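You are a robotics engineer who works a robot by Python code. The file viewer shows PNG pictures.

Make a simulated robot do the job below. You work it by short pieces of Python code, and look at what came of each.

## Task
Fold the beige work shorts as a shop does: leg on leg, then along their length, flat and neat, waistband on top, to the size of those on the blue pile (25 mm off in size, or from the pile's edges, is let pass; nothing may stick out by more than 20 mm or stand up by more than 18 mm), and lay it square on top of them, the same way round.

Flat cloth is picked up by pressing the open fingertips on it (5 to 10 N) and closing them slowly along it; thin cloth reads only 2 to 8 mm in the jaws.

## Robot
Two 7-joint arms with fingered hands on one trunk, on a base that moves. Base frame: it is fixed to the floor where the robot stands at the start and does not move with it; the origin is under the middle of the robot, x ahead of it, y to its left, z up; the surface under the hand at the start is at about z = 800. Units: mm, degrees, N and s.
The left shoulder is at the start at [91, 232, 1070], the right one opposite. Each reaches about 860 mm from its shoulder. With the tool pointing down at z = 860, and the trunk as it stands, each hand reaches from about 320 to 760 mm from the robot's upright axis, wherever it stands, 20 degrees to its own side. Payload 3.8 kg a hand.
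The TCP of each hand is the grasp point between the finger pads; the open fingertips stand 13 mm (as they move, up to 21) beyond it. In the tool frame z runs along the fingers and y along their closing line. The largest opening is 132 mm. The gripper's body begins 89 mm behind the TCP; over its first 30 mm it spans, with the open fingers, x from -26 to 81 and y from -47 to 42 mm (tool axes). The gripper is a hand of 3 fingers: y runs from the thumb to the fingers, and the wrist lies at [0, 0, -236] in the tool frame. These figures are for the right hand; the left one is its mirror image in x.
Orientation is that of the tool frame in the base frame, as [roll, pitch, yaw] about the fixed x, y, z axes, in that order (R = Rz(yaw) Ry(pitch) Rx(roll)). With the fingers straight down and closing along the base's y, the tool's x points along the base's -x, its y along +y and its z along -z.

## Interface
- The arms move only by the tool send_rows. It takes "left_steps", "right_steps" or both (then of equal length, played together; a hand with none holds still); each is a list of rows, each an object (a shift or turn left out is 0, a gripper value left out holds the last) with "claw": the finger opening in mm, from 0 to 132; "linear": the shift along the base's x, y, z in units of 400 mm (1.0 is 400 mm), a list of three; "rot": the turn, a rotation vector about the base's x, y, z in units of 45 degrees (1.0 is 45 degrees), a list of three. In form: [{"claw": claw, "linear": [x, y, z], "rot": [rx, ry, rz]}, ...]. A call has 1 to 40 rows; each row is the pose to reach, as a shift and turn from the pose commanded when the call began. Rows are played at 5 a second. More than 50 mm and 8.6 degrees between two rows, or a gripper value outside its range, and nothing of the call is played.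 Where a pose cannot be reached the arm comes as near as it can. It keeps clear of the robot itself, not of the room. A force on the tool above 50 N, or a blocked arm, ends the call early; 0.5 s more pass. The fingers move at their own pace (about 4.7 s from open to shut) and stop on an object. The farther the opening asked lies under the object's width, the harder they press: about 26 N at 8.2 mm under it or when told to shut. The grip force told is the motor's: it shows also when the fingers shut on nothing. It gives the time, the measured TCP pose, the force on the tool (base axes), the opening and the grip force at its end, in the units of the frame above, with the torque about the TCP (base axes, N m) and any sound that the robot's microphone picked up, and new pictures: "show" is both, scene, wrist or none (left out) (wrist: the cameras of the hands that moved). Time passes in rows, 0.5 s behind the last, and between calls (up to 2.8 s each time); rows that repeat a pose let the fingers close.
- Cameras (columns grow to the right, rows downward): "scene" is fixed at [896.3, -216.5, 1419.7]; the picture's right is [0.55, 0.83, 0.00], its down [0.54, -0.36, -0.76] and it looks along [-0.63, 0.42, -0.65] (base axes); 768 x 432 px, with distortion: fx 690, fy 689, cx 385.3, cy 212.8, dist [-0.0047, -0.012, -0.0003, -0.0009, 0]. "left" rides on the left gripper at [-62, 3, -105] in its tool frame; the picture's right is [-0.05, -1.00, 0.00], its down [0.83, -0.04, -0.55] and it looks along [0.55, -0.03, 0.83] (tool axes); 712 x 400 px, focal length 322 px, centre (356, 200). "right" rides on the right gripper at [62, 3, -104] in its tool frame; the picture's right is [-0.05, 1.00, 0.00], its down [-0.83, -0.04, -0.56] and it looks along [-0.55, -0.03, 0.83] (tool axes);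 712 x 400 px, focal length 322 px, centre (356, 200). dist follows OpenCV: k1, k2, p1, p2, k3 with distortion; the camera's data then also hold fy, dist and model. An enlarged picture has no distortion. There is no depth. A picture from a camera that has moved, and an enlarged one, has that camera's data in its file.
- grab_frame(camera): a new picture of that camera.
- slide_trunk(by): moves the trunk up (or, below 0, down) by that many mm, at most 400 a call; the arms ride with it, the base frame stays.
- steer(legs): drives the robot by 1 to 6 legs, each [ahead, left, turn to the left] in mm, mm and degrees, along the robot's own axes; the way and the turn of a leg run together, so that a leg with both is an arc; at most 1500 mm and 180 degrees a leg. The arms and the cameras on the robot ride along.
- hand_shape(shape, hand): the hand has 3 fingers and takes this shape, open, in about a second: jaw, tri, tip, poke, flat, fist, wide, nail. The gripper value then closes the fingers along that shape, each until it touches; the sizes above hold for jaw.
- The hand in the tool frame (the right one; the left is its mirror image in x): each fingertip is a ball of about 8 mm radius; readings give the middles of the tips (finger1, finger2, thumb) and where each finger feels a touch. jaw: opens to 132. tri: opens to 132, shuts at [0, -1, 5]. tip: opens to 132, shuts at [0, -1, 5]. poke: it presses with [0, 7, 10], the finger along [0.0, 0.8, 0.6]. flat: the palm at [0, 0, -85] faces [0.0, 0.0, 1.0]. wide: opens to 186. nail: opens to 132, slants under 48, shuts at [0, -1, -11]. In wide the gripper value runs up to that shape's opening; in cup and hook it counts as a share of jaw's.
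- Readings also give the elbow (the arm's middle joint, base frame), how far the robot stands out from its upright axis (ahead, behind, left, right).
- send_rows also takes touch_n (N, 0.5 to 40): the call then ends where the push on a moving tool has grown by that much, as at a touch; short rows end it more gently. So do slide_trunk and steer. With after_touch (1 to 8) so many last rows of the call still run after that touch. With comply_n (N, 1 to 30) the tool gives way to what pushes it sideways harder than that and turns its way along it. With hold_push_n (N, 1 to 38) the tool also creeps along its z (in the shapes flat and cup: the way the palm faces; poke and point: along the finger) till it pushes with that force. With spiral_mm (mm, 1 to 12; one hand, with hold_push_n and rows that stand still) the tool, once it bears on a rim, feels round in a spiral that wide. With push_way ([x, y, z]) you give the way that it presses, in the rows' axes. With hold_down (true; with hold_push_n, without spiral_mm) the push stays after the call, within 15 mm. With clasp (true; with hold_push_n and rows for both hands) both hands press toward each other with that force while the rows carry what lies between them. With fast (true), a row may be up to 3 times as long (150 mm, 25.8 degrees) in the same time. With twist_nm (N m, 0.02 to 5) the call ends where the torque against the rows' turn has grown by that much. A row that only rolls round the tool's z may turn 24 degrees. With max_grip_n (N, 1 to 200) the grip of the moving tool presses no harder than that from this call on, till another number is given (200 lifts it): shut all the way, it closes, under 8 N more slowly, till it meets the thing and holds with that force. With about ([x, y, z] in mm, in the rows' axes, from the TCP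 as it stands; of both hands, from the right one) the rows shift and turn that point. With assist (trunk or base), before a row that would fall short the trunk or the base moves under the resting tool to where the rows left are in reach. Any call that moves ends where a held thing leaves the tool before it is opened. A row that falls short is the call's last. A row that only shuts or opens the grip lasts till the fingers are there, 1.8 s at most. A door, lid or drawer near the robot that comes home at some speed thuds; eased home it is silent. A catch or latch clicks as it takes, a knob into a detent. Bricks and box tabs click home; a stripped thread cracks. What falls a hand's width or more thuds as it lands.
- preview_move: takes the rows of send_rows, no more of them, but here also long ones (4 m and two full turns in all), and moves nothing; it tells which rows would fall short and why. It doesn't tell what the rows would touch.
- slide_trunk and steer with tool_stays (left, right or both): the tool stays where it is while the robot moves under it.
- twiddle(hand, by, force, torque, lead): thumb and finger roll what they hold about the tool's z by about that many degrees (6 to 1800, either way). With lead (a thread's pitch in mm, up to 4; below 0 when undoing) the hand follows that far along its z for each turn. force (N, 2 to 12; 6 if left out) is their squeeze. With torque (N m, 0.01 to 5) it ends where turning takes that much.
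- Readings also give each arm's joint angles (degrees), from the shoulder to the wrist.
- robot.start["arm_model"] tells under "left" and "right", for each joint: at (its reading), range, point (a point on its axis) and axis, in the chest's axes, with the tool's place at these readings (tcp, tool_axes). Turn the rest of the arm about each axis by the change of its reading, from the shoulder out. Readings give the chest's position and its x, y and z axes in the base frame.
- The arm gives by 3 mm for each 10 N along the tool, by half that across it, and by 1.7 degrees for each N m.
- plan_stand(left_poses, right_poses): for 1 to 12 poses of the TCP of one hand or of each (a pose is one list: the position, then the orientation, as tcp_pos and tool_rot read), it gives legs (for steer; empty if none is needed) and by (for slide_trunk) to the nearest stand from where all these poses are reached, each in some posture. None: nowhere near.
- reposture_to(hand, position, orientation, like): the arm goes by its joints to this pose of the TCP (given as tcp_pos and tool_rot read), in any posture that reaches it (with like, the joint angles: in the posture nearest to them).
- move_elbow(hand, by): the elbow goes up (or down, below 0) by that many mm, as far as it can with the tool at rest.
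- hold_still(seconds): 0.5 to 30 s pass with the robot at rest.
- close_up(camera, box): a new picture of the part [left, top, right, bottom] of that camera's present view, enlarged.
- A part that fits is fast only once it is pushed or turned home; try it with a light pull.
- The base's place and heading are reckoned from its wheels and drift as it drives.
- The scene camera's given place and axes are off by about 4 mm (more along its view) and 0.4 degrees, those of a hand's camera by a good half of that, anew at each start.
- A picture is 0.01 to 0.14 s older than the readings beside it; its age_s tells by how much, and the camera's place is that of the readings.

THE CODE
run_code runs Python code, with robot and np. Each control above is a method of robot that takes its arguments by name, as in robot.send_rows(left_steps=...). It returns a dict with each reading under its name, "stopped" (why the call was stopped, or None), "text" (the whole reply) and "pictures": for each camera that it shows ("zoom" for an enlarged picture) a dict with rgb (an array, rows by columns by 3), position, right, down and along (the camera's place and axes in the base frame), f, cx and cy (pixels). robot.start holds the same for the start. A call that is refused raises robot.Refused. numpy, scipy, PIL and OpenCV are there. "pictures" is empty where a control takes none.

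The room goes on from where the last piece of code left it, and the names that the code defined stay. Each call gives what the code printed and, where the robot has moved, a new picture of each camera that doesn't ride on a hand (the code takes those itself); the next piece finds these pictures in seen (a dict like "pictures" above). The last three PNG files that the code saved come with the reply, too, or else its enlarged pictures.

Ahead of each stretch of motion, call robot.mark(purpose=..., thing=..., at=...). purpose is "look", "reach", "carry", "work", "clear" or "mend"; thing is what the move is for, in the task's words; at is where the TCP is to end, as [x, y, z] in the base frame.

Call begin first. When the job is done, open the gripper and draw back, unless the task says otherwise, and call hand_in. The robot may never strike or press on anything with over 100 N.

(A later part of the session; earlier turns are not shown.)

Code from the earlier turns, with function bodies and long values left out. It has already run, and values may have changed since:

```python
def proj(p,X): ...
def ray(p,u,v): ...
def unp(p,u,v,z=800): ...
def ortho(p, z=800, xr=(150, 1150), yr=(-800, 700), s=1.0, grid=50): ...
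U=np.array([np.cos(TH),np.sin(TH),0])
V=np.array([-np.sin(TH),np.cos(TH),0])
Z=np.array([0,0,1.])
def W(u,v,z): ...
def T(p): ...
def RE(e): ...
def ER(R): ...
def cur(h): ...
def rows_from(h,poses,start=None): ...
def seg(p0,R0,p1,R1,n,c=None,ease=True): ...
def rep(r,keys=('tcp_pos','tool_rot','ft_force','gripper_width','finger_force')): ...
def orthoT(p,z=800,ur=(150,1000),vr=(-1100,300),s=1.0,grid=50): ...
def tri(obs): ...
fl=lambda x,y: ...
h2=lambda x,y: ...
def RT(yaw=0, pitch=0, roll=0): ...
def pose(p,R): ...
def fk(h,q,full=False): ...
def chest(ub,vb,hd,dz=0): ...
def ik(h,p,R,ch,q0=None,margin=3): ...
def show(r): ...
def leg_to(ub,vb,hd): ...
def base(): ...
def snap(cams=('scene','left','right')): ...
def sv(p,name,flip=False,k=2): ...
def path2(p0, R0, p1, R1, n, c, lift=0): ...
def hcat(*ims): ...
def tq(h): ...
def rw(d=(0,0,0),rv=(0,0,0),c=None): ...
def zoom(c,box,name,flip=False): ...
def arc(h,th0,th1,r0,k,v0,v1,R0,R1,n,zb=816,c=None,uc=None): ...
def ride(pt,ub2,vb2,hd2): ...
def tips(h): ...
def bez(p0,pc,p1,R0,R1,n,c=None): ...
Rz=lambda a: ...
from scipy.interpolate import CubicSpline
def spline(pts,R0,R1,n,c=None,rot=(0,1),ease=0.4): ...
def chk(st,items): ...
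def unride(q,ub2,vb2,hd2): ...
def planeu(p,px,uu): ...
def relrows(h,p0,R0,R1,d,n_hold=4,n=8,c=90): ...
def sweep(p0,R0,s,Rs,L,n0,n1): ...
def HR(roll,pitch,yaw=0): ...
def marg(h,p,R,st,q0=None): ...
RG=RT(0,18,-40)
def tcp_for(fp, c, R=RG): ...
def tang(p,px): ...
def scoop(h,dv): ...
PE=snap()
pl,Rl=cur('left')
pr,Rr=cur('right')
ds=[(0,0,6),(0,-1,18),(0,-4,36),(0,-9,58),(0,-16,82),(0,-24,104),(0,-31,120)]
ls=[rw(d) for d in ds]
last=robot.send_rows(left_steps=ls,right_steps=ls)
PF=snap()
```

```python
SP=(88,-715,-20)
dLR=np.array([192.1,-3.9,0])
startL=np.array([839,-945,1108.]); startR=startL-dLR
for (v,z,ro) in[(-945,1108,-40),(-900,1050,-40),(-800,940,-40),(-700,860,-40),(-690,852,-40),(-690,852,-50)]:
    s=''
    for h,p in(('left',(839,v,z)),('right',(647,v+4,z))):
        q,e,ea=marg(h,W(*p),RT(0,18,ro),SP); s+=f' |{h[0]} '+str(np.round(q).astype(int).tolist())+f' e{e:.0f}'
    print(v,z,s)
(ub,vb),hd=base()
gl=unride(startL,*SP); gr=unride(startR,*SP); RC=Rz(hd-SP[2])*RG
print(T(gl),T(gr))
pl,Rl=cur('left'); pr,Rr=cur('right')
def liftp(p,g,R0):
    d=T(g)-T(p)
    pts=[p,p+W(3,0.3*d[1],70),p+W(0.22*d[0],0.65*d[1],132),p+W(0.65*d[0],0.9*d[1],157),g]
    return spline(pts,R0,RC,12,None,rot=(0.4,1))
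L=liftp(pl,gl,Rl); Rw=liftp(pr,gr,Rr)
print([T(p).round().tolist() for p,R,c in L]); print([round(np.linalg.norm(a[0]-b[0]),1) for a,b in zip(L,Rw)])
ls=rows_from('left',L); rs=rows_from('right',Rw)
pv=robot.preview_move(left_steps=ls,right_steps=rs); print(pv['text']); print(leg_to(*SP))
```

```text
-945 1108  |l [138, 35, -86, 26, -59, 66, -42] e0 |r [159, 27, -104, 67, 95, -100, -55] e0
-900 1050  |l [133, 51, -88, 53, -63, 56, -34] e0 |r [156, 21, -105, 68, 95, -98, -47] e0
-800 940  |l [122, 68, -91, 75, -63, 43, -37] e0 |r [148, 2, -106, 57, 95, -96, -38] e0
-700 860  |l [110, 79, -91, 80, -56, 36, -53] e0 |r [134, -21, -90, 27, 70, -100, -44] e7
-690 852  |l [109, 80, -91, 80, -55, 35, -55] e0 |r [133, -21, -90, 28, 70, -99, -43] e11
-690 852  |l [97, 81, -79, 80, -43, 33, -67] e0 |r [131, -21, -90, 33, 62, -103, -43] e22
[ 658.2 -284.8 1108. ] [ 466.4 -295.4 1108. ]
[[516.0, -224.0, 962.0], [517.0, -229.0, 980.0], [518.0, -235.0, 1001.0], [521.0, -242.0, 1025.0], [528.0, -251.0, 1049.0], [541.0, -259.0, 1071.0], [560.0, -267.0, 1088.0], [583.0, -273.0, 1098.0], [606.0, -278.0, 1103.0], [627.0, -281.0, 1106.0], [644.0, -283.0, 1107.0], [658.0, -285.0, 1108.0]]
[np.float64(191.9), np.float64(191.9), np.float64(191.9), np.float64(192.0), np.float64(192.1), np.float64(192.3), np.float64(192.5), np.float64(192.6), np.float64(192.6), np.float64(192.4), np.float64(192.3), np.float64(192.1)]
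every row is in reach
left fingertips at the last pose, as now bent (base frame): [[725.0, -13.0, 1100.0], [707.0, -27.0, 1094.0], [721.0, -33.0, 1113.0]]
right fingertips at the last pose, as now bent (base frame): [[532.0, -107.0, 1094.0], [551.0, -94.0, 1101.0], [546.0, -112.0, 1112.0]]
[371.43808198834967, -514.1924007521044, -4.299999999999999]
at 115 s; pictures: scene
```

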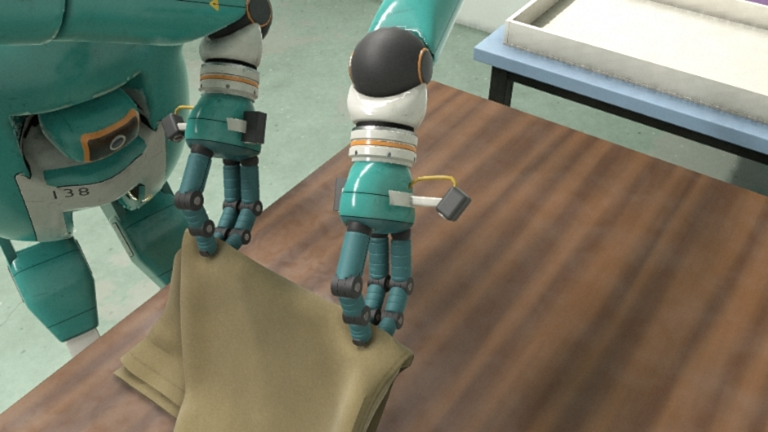

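```python
for st in[(90,-690,-20),(90,-670,-20),(90,-690,-17),(90,-660,-22),(90,-700,-15)]:
    s=''
    for h,p,pi,ro in(('left',(839,-940,1100),18,-40),('left',(839,-940,1100),22,-52),('right',(647,-936,1100),22,-52),('right',(647,-680,850),18,-40),('right',(647,-680,850),22,-42),('right',(647,-650,880),22,-42)):
        q,e,ea=marg(h,W(*p),RT(0,pi,ro),st); s+=f' |{h[0]} j2 {q[1]:.0f} el {q[3]:.0f} j6 {q[5]:.0f} e{e:.0f}'
    print(st,s)
print(last['chest position'],last['chest axes'],chest(*base()[0],base()[1]))
```

```text
(90, -690, -20)  |l j2 29 el 17 j6 68 e0 |l j2 46 el 51 j6 46 e0 |r j2 28 el 77 j6 -99 e0 |r j2 -21 el 27 j6 -100 e4 |r j2 -21 el 29 j6 -100 e1 |r j2 -21 el 31 j6 -100 e10
(90, -670, -20)  |l j2 24 el 11 j6 67 e4 |l j2 42 el 46 j6 46 e0 |r j2 31 el 79 j6 -99 e0 |r j2 -19 el 30 j6 -94 e0 |r j2 -17 el 39 j6 -93 e0 |r j2 -21 el 29 j6 -101 e3
(90, -690, -17)  |l j2 23 el 11 j6 67 e5 |l j2 40 el 44 j6 47 e0 |r j2 32 el 81 j6 -100 e0 |r j2 -20 el 27 j6 -96 e0 |r j2 -17 el 36 j6 -94 e0 |r j2 -21 el 27 j6 -102 e4
(90, -660, -22)  |l j2 26 el 11 j6 67 e3 |l j2 44 el 48 j6 45 e0 |r j2 29 el 78 j6 -97 e0 |r j2 -20 el 29 j6 -94 e0 |r j2 -18 el 38 j6 -92 e0 |r j2 -21 el 30 j6 -100 e3
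(90, -700, -15)  |l j2 22 el 11 j6 67 e7 |l j2 37 el 42 j6 48 e0 |r j2 33 el 83 j6 -102 e0 |r j2 -19 el 27 j6 -97 e0 |r j2 -16 el 37 j6 -95 e0 |r j2 -21 el 25 j6 -103 e4
[-17.5, -138.0, 1058.1] [[0.8764, 0.0842, -0.4741], [-0.0956, 0.9954, 0.0], [0.4719, 0.0453, 0.8805]] (array([ -14.13753549, -138.86907362, 1056.        ]), array([[ 0.87500393, -0.0975829 ,  0.47422586],
       [ 0.08579489,  0.9952274 ,  0.04649825],
       [-0.4765    ,  0.        ,  0.8792    ]]))
at 115 s; pictures: none, as the robot has not moved
```

```python
def standof(legs):
    (ub,vb),hd=base(); p=np.array([ub,vb])
    for a,l,t in legs:
        c,s=np.cos(np.radians(hd+t/2)),np.sin(np.radians(hd+t/2)); p=p+np.array([c*a-s*l,s*a+c*l]); hd+=t
    return p.round(),round(hd,1)
for pi in(22,26):
  for Ls,Rs in(([(839,-940,1100,-52),(839,-690,852,-40)],[(647,-936,1100,-52),(647,-686,852,-40)]),([(839,-690,852,-40)],[(647,-686,852,-40)]),([(839,-940,1100,-52)],[(647,-936,1100,-52)])):
    r=robot.plan_stand(left_poses=[pose(W(*p[:3]),RT(0,pi,p[3])) for p in Ls],right_poses=[pose(W(*p[:3]),RT(0,pi,p[3])) for p in Rs])
    print(pi,len(Ls),r['legs'],r['by'],standof(r['legs']) if r['legs'] else None)
for SP in[(88,-672,-20),(78,-672,-20)]:
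    (ub,vb),hd=base(); Q=Rz(hd-SP[2])
    way=[(839,-940,1105,-50),(839,-900,1050,-48),(839,-800,940,-44),(839,-690,852,-40),(839,-670,870,-40)]
    L=[(unride(np.array(w[:3]),*SP),Q*RT(0,23,w[3]),None) for w in way]; Rw=[(unride(np.array(w[:3])-dLR,*SP),Q*RT(0,23,w[3]),None) for w in way]
    pv=robot.preview_move(left_steps=rows_from('left',L),right_steps=rows_from('right',Rw)); print(SP,pv['text'][:600])
```

```text
22 2 None None None
22 1 [[300.0, -375.0, 0.0]] 0.0 (array([  79., -554.]), np.float64(-15.7))
22 1 [[375.0, -450.0, 0.0], [0.0, 0.0, -15.0]] 100.0 (array([ 131., -646.]), np.float64(-30.7))
26 2 None None None
26 1 [[300.0, -375.0, 0.0]] 0.0 (array([  79., -554.]), np.float64(-15.7))
26 1 [[375.0, -450.0, 0.0], [0.0, 0.0, -15.0]] 100.0 (array([ 131., -646.]), np.float64(-30.7))
(88, -672, -20) every row is in reach
left fingertips at the last pose, as now bent (base frame): [[624.0, 197.0, 863.0], [607.0, 182.0, 855.0], [621.0, 176.0, 875.0]]
right fingertips at the last pose, as now bent (base frame): [[433.0, 102.0, 856.0], [450.0, 116.0, 864.0], [446.0, 97.0, 874.0]]
(78, -672, -20) every row is in reach
left fingertips at the last pose, as now bent (base frame): [[633.0, 202.0, 863.0], [616.0, 186.0, 855.0], [630.0, 180.0, 875.0]]
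right fingertips at the last pose, as now bent (base frame): [[442.0, 106.0, 856.0], [459.0, 121.0, 864.0], [455.0, 102.0, 874.0]]
at 115 s; pictures: scene
```

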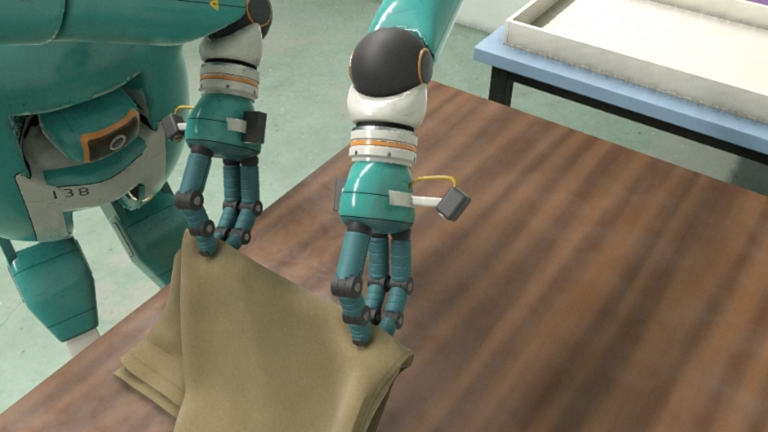

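```python
SP=(80,-672,-20)
(ub,vb),hd=base(); Q=Rz(hd-SP[2])
startL=np.array([839,-938,1105.]); startR=startL-dLR
gl=unride(startL,*SP); gr=unride(startR,*SP); RC=Q*RT(0,22,-49)
pl,Rl=cur('left'); pr,Rr=cur('right')
def liftp(p,g,R0):
    d=T(g)-T(p)
    pts=[p,p+W(3,0.3*d[1],68),p+W(0.2*d[0],0.65*d[1],128),p+W(0.62*d[0],0.9*d[1],153),g]
    return spline(pts,R0,RC,13,None,rot=(0.4,1))
L=liftp(pl,gl,Rl); Rw=liftp(pr,gr,Rr)
ls=rows_from('left',L); rs=rows_from('right',Rw)
pv=robot.preview_move(left_steps=ls,right_steps=rs); print(pv['text'][:200])
if 'every row is in reach' in pv['text']:
    robot.mark(purpose="carry",thing="folded beige work shorts",at=W(839,-695,852).round().tolist())
    last=robot.send_rows(left_steps=ls,right_steps=rs); rep(last)
    PG=snap(); sv(PG['left'],'l.png',False); sv(PG['right'],'r.png',True); sv(PG['scene'],'s.png')
```

```text
every row is in reach
left fingertips at the last pose, as now bent (base frame): [[748.0, -42.0, 1097.0], [731.0, -58.0, 1090.0], [744.0, -61.0, 1111.0]]
right fingertips at the last pose, as now ben
t 117.9 stopped None
left uvz [ 669.6 -320.4 1105.1] tcp_pos=[740.3, -55.3, 1105.1] tool_rot=[-128.5, 14.2, -137.2] ft_force=[-1.1, -0.6, -1.2] gripper_width=9.6 finger_force=16.1
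right uvz [ 477.2 -330.9 1104.7] tcp_pos=[564.8, -135.0, 1104.7] tool_rot=[-128.8, 14.4, -137.7] ft_force=[0.7, 0.8, -1.5] gripper_width=6.7 finger_force=15.9
at 119 s; pictures: scene, l.png, r.png, s.png
```

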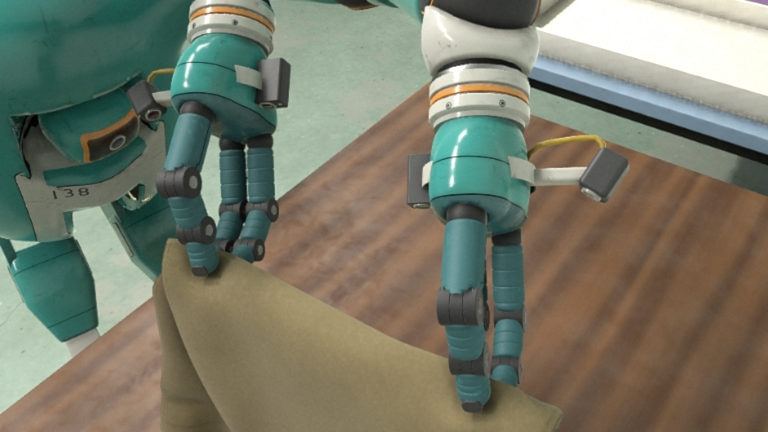

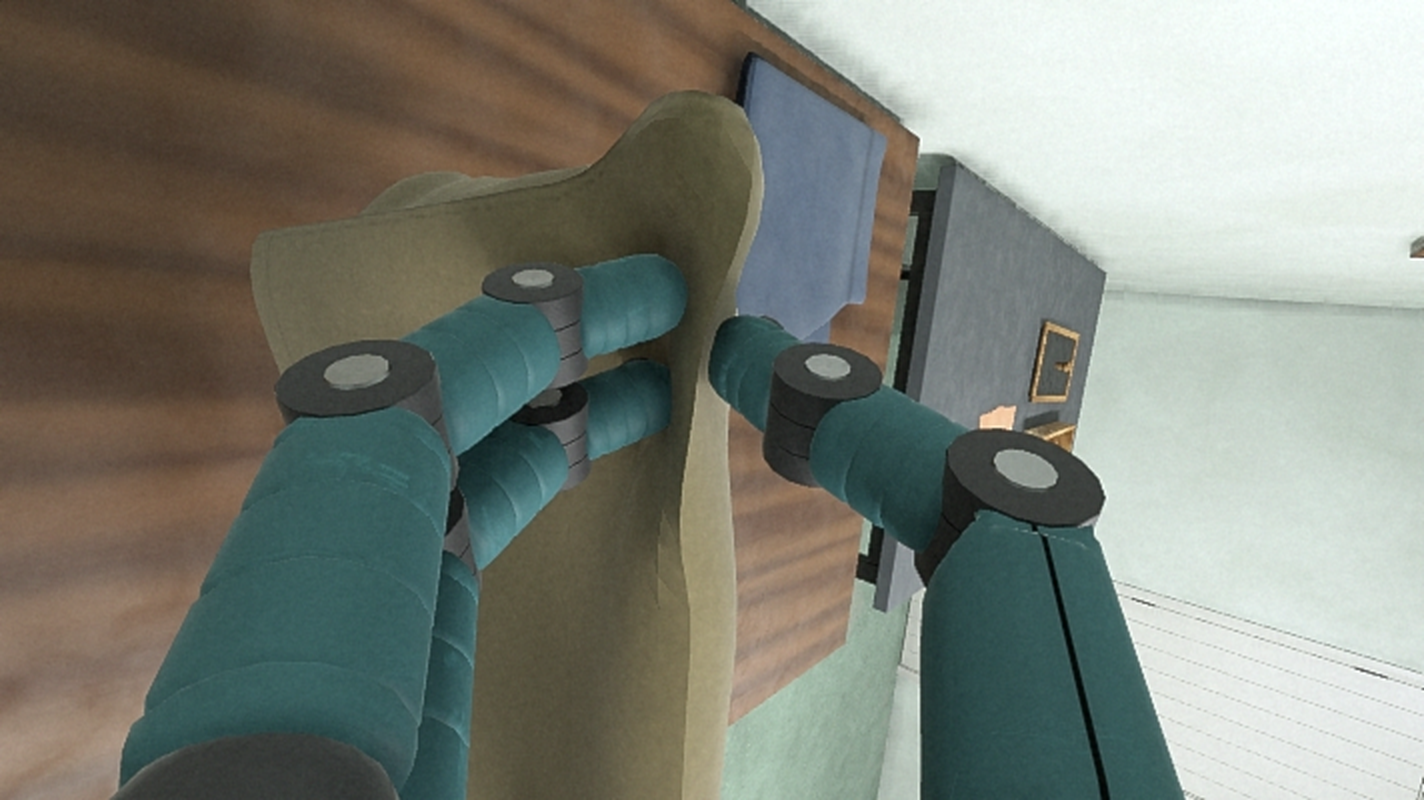

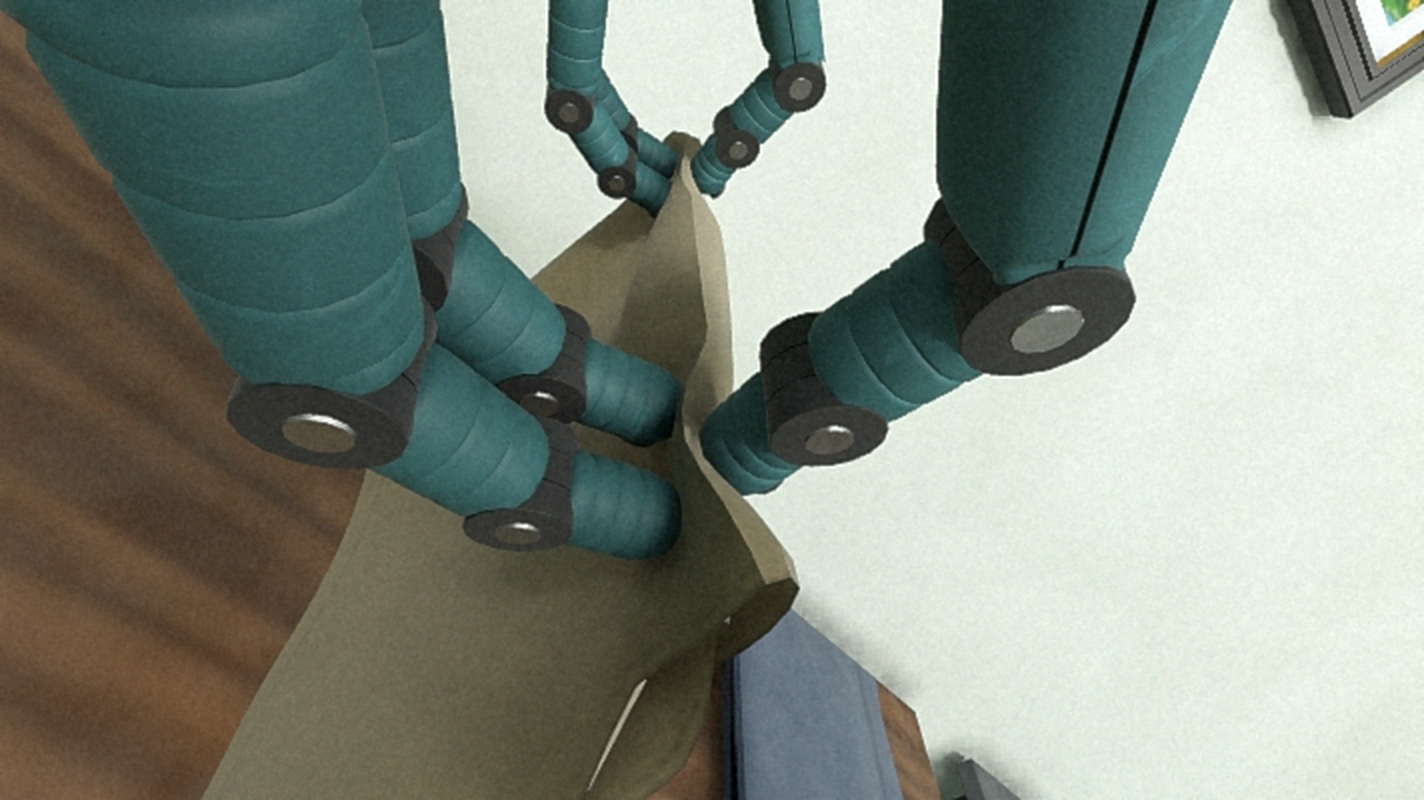

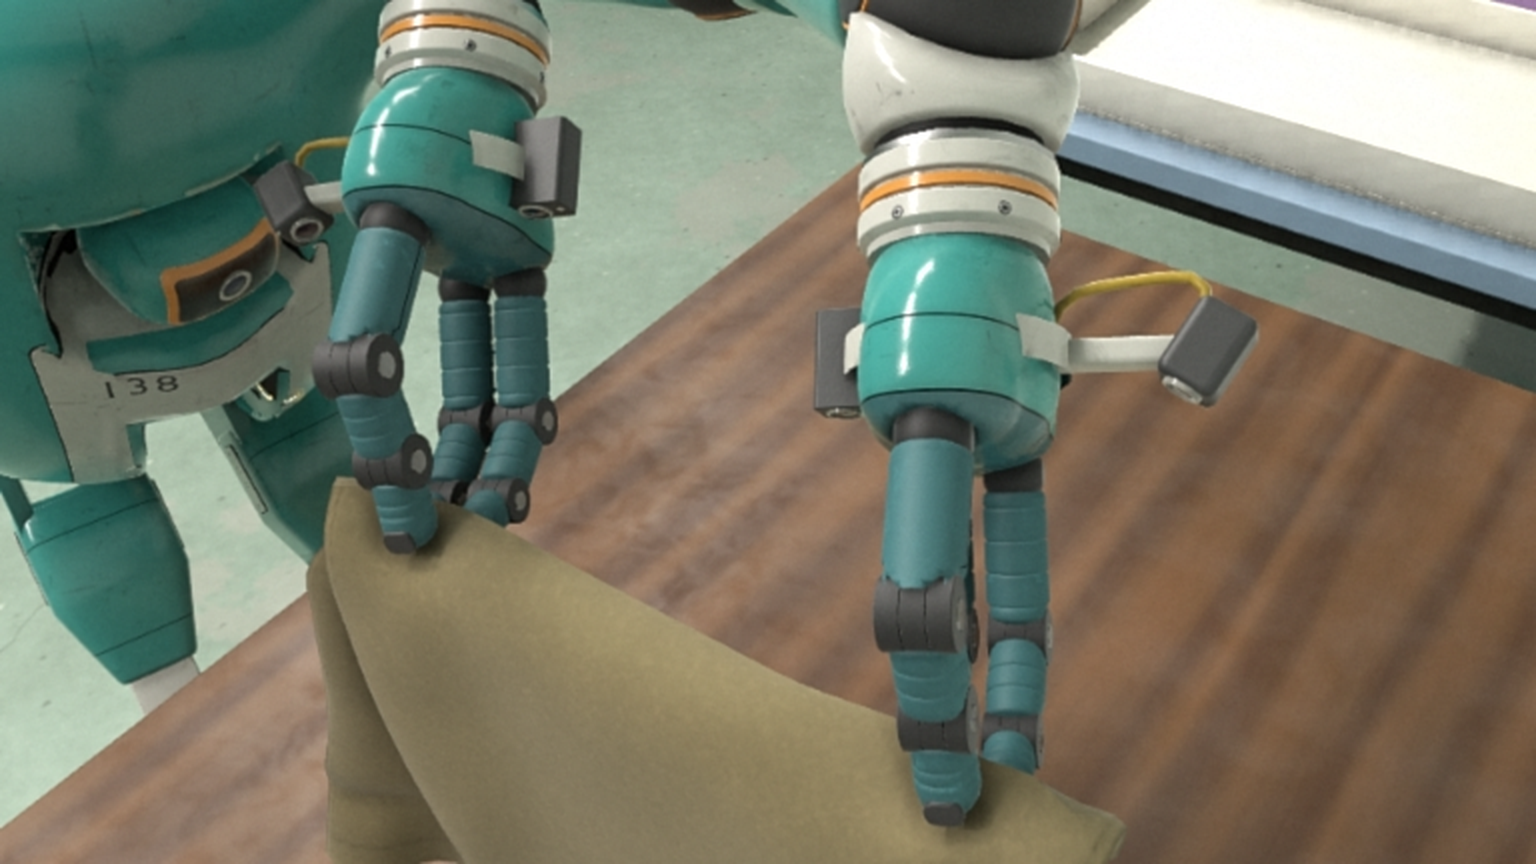

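```python
zL=zoom('left',[340,10,500,190],'z1.png')
p=PG['left']
for nm,px,z in[('pile far-left top',(752,54),829),('far waist',(886,139),829),('near waist',(864,302),829),('table corner',(919,139),801),('table near corner',(846,645),801)]:
    print(nm,T(unp(p,*h2(*px),z)))
def atv(p,px,v):
    c=T(p['position']); d=ray(p,*px); dd=np.array([d@U,d@V,d@Z]); return (c+dd*(v-c[1])/dd[1]).round()
def atu(p,px,u):
    c=T(p['position']); d=ray(p,*px); dd=np.array([d@U,d@V,d@Z]); return (c+dd*(u-c[0])/dd[0]).round()
def atz(p,px,z): return T(unp(p,*px,z))
for px in[(255,240),(430,173),(365,210)]: print(px,[atz(p,h2(*px),z).tolist() for z in(840,860,880,900)])
print(T(p['position']))
```

```text
pile far-left top [ 892.3 -675.4  829. ]
far waist [ 891.8 -939.2  829. ]
near waist [ 705.8 -937.   829. ]
table corner [  933.5 -1093.6   801. ]
table near corner [  204.9 -1079.7   801. ]
(255, 240) [[690.8, -322.0, 840.0], [690.2, -316.3, 860.0], [689.6, -310.7, 880.0], [689.1, -305.1, 900.0]]
(430, 173) [[736.2, -399.6, 840.0], [732.9, -389.5, 860.0], [729.7, -379.3, 880.0], [726.4, -369.1, 900.0]]
(365, 210) [[711.7, -367.7, 840.0], [709.9, -359.4, 860.0], [708.1, -351.1, 880.0], [706.3, -342.8, 900.0]]
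[ 680.7 -225.9 1181.3]
at 121 s; pictures: z1.png
```

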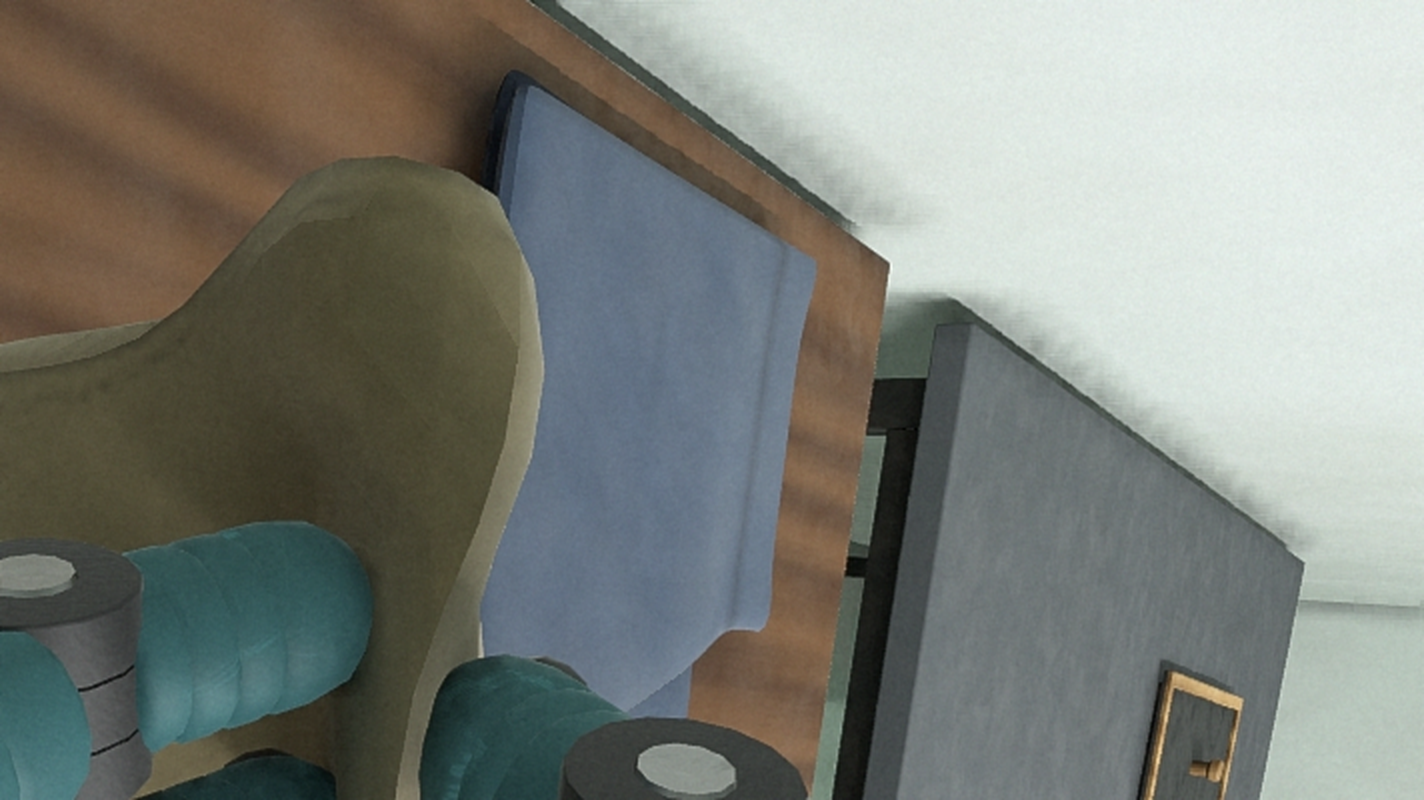

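```python
robot.mark(purpose="carry",thing="folded beige work shorts",at=W(839,-938,1105).round().tolist())
last=robot.steer(legs=[leg_to(*SP)]); rep(last); print(base()); print(last['text'][:300])
PH=snap(); sv(PH['left'],'l.png',False); sv(PH['right'],'r.png',True)
```

```text
t 126.2 stopped None
left uvz [ 844.7 -924.1 1105. ] tcp_pos=[1122.7, -554.1, 1105.0] tool_rot=[-128.5, 14.2, -140.1] ft_force=[-1.0, -0.7, -1.4] gripper_width=9.6 finger_force=16.2
right uvz [ 652.3 -924.7 1104.6] tcp_pos=[943.6, -624.6, 1104.6] tool_rot=[-128.9, 14.4, -140.5] ft_force=[0.7, 0.8, -1.4] gripper_width=6.7 finger_force=16.0
(array([  78.1, -675.6]), np.float64(-18.5))
time_s: 126.2
left_tcp_pos: [1122.7, -554.1, 1105.0]
left_tool_rot: [-128.5, 14.2, -140.1]
left_ft_force: [-1.0, -0.7, -1.4]
left_ft_torque: [0.06, 0.01, 0.07]
left_gripper_width: 9.6
left_finger_force: 16.2
left_shape: jaw
left_fingertips: [[-12.6, 10.6, 4.6], [12.5, 12.2, 4.7], [0.5, -8.6, 2.0]]
l
at 128 s; pictures: scene, l.png, r.png
```

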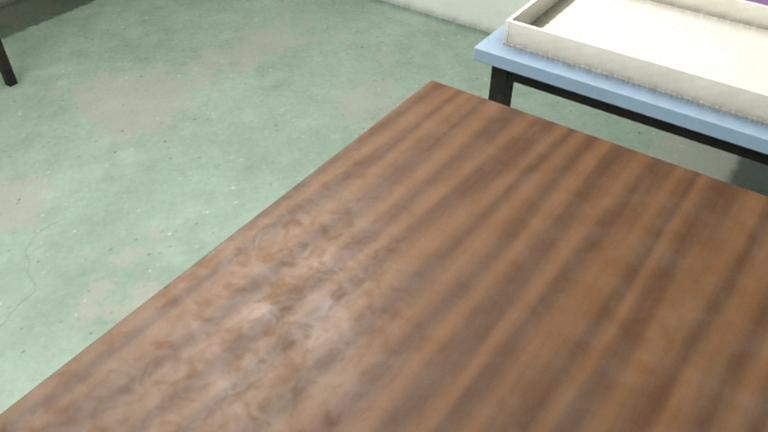

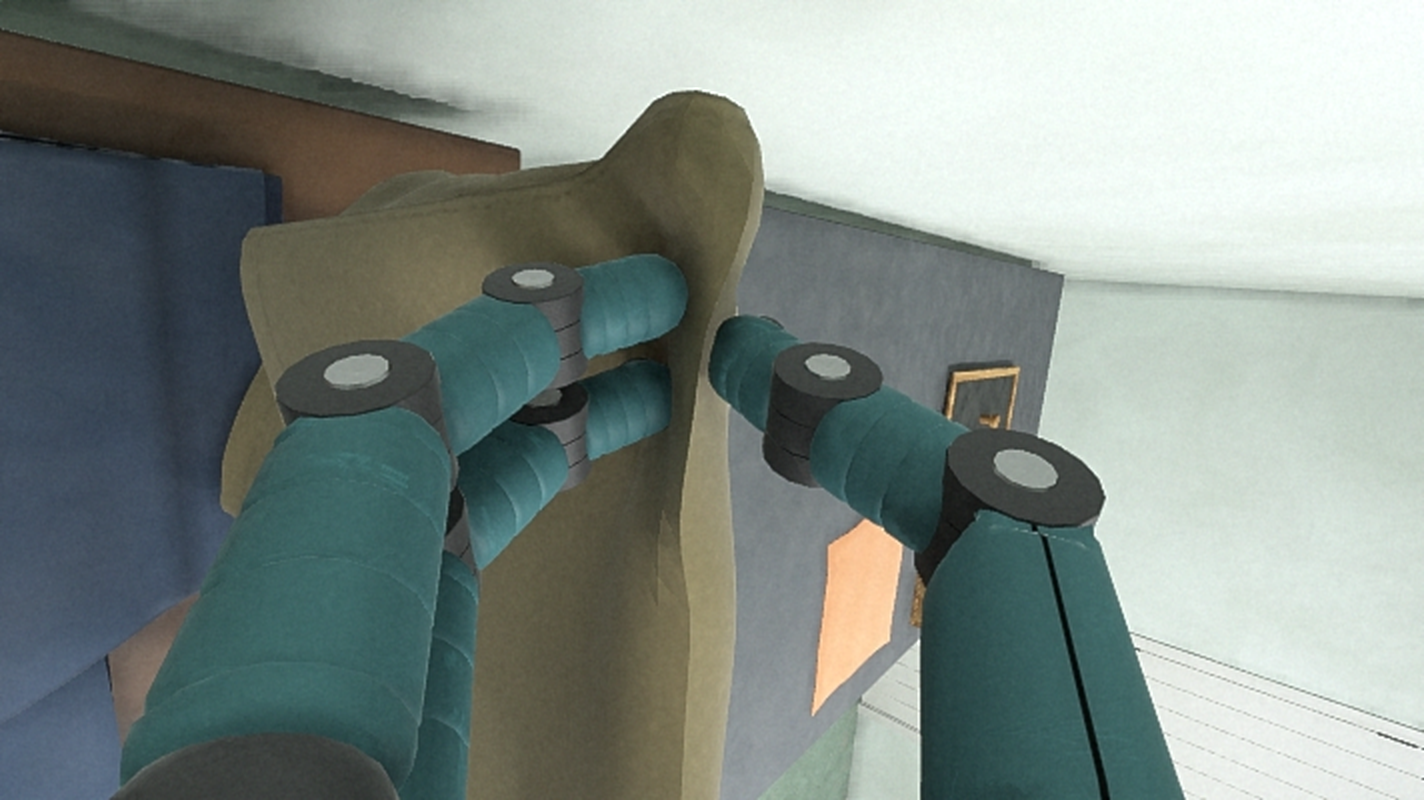

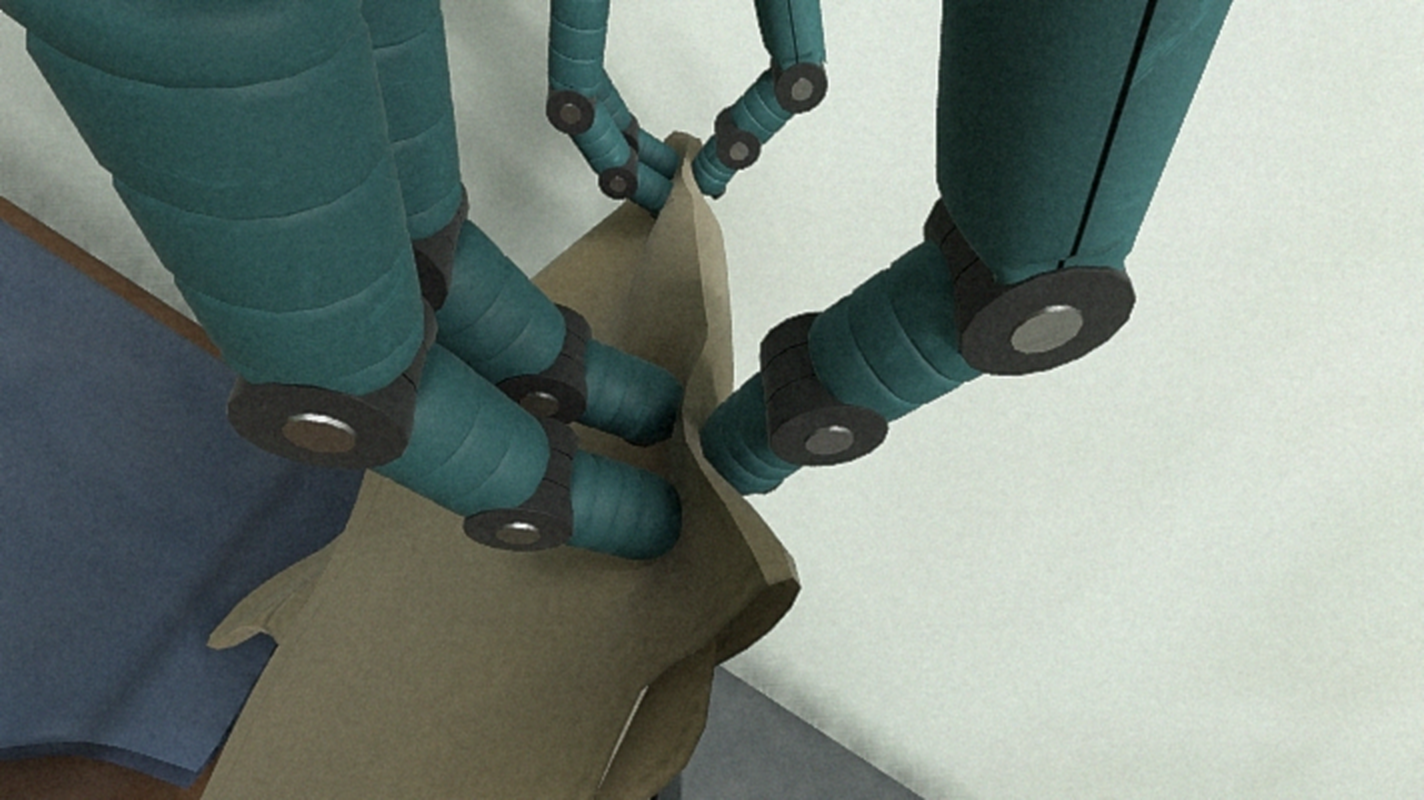

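```python
zR=zoom('right',[490,20,712,145],'z1.png',True)
zL=zoom('left',[20,60,220,340],'z2.png')
p=PH['left']
for nm,px,z in[('far waist',(263,171),829),('far edge',(2,137),829),('table corner',(519,150),801),('table far edge',(2,31),801),('hem/side',(108,655),822)]:
    print(nm,T(unp(p,*h2(*px),z)))
p=PH['right']
for nm,px,z in[('near waist',(195,772),829),('near waist2',(30,742),829),('far edge',(2,222),829)]:
    print(nm,T(unp(p,*fl(*px),z)))
X,e=tri([(PH['right'],*fl(208,645)),(PH['left'],*h2(222,508))]); print(T(X),e)
for z in(830,845,860): print(z,T(unp(PH['right'],*fl(208,645),z)),T(unp(PH['left'],*h2(222,508),z)))
```

```text
far waist [ 896.6 -934.4  829. ]
far edge [ 894.8 -854.7  829. ]
table corner [  936.7 -1086.3   801. ]
table far edge [ 936.3 -860.1  801. ]
hem/side [ 683.2 -867.8  822. ]
near waist [ 692.6 -929.4  829. ]
near waist2 [ 684.6 -877.6  829. ]
far edge [ 883.4 -714.4  829. ]
[ 741.2 -909.   824.9] [2.2, 2.2]
830 [ 737.8 -906.2  830. ] [ 743.  -910.2  830. ]
845 [ 729.2 -904.5  845. ] [ 748.  -906.7  845. ]
860 [ 720.6 -902.7  860. ] [ 753.  -903.3  860. ]
at 128 s; pictures: z1.png, z2.png
```

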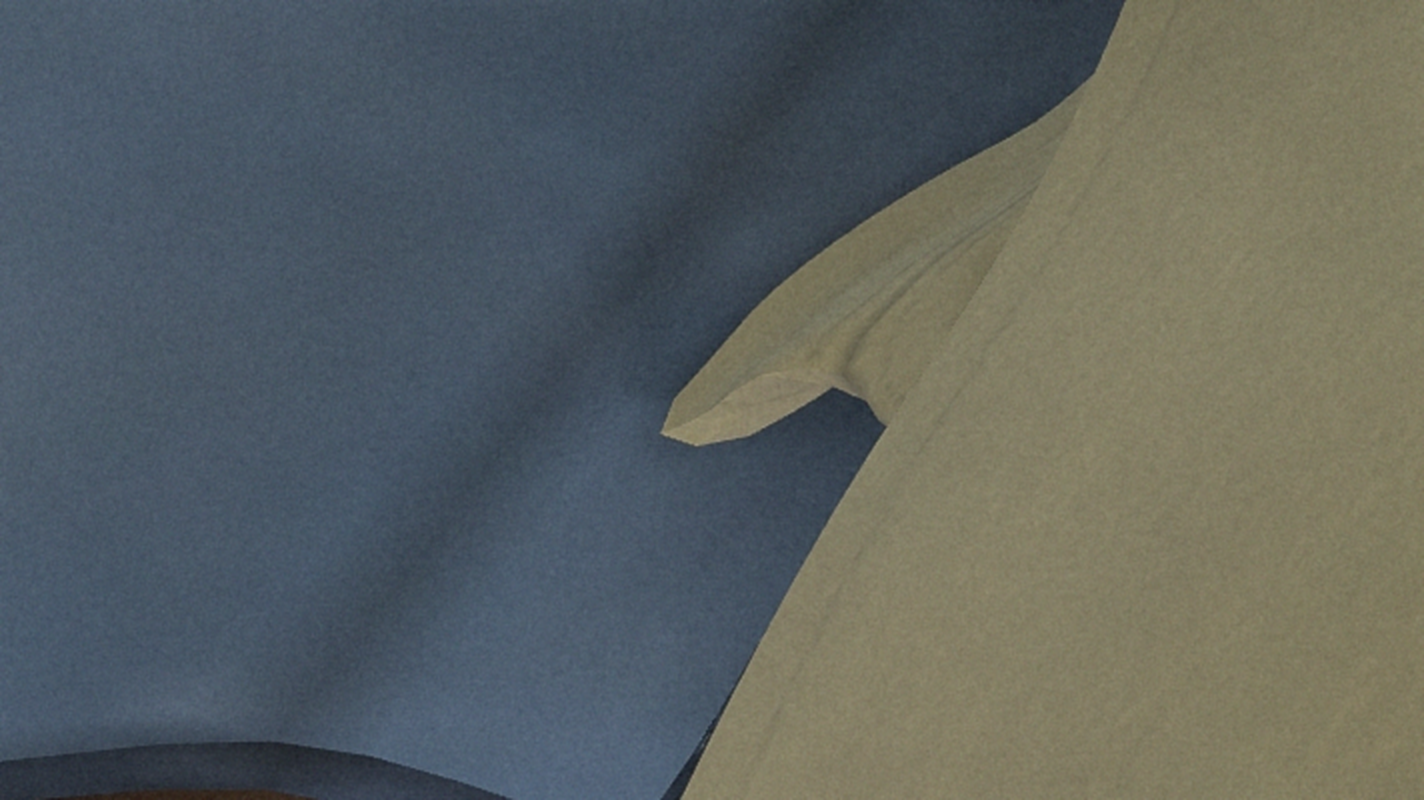

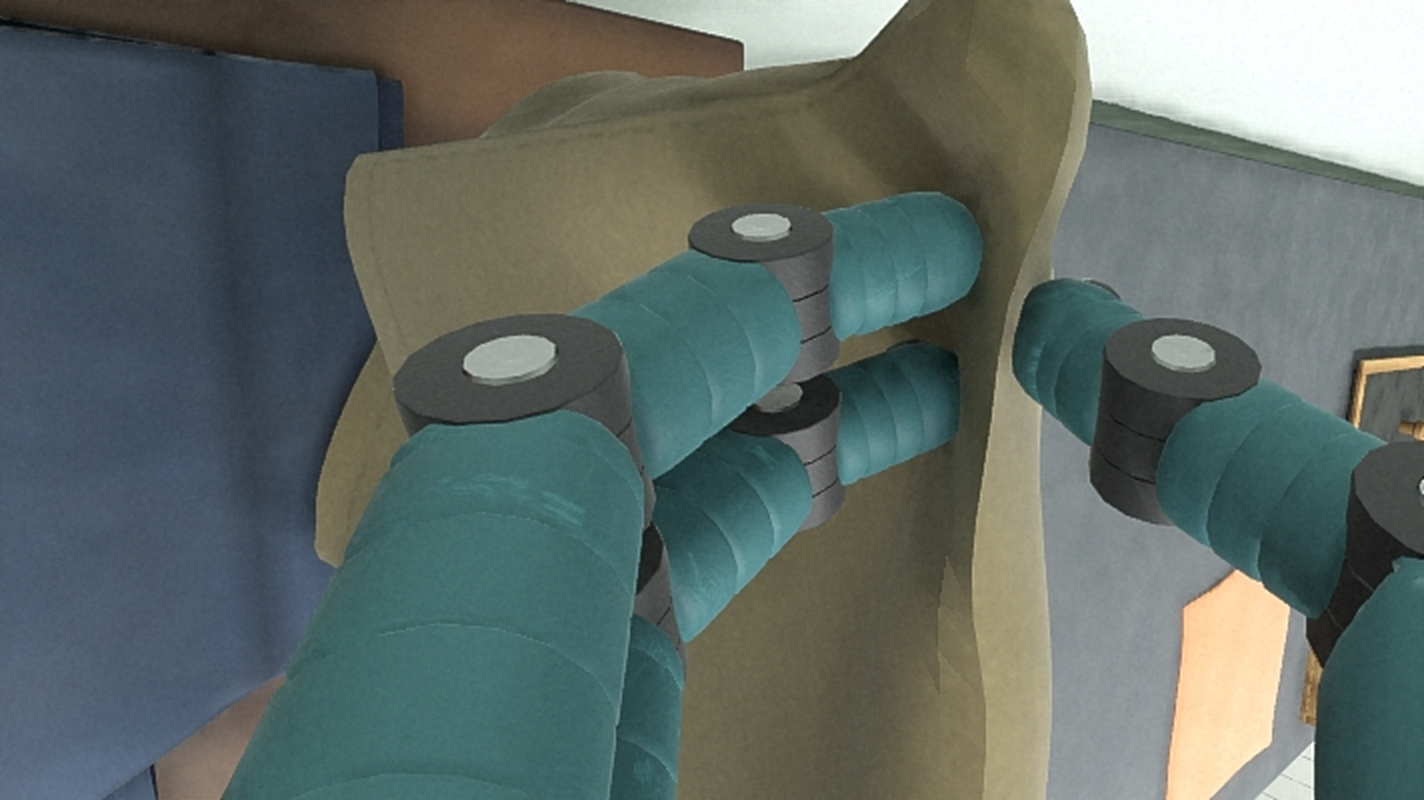

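```python
pl,Rl=cur('left'); pr,Rr=cur('right')
way=[(-924.1,1105,-49),(-946,1113,-52),(-966,1100,-54),(-965,1076,-53),(-938,1053,-51),(-896,1030,-49),(-850,1000,-47)]
def laypath(way,n,uL=(844.7,843),dv=(0.6,-2),pit=(22,23),du=192.2,ease=0.3,yaw=(1.5,0)):
    w=np.array(way,float); d=np.r_[0,np.cumsum(np.linalg.norm(np.diff(w[:,:2],axis=0),axis=1)**0.7)]; d/=d[-1]
    cs=CubicSpline(d,w,bc_type='natural'); L=[];Rw=[]
    for i in range(1,n+1):
        t=i/n; te=(1-ease)*t+ease*t*t*(3-2*t); v,z,ro=cs(te); k=min(1,2*t)
        f=lambda a:a[0]+(a[1]-a[0])*k
        R=Rz(f(yaw))*RT(0,f(pit),ro)
        L.append((W(f(uL),v,z),R,None)); Rw.append((W(f(uL)-du,v-f(dv),z),R,None))
    return L,Rw
L,Rw=laypath(way,20)
print([T(p).round().astype(int).tolist() for p,R,c in L])
ls=rows_from('left',L); rs=rows_from('right',Rw)
pv=robot.preview_move(left_steps=ls,right_steps=rs); print(pv['text'][:900])
print(last['left_joint angles'],last['right_joint angles'])
for p,R,c in L[3:9]:
    q,e,ea=ik('left',p,R,chest(*base()[0],base()[1]),last['left_joint angles']); print(q.round(),round(e,1))
```

```text
[[844, -930, 1109], [844, -937, 1112], [844, -945, 1113], [844, -954, 1111], [844, -962, 1105], [844, -967, 1097], [844, -968, 1087], [843, -965, 1076], [843, -958, 1067], [843, -949, 1060], [843, -938, 1053], [843, -927, 1047], [843, -916, 1041], [843, -905, 1035], [843, -894, 1029], [843, -884, 1023], [843, -874, 1016], [843, -866, 1011], [843, -857, 1005], [843, -850, 1000]]
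every row is in reach
left fingertips at the last pose, as now bent (base frame): [[1103.0, -474.0, 993.0], [1085.0, -488.0, 985.0], [1097.0, -492.0, 1006.0]]
right fingertips at the last pose, as now bent (base frame): [[906.0, -556.0, 986.0], [923.0, -542.0, 994.0], [918.0, -560.0, 1004.0]]
[132.5, 36.4, -77.0, 34.4, -69.0, 54.0, -34.1] [153.5, 31.2, -100.2, 74.8, 80.0, -102.3, -54.7]
[133.  31. -75.  27. -67.  52. -37.] 0.0
[132.  30. -74.  26. -67.  51. -38.] 0.0
[132.  29. -75.  26. -67.  50. -37.] 0.0
[131.  30. -75.  28. -68.  49. -36.] 0.0
[130.  31. -76.  32. -69.  48. -35.] 0.0
[129.  34. -77.  36. -69.  47. -33.] 0.0
at 128 s; pictures: scene
```

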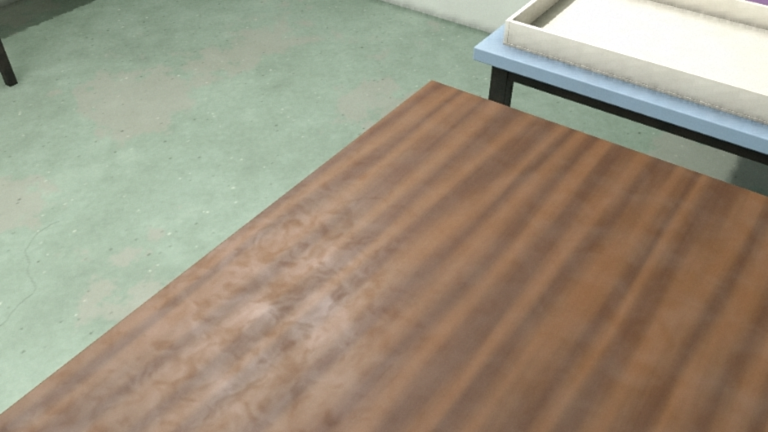

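```python
robot.mark(purpose="carry",thing="folded beige work shorts",at=W(843,-690,852).round().tolist())
last=robot.send_rows(left_steps=ls[:6],right_steps=rs[:6]); rep(last)
PI=snap(); sv(PI['left'],'l.png',False); sv(PI['right'],'r.png',True)
```

```text
t 129.7 stopped None
left uvz [ 843.6 -967.3 1096.4] tcp_pos=[1137.4, -594.8, 1096.4] tool_rot=[-124.1, 13.1, -139.2] ft_force=[-1.2, -0.3, -1.3] gripper_width=9.6 finger_force=14.9
right uvz [ 651.3 -966.3 1095.9] tcp_pos=[957.8, -663.7, 1095.9] tool_rot=[-124.0, 13.0, -139.4] ft_force=[0.9, 0.8, -1.5] gripper_width=6.5 finger_force=15.7
at 131 s; pictures: scene, l.png, r.png
```

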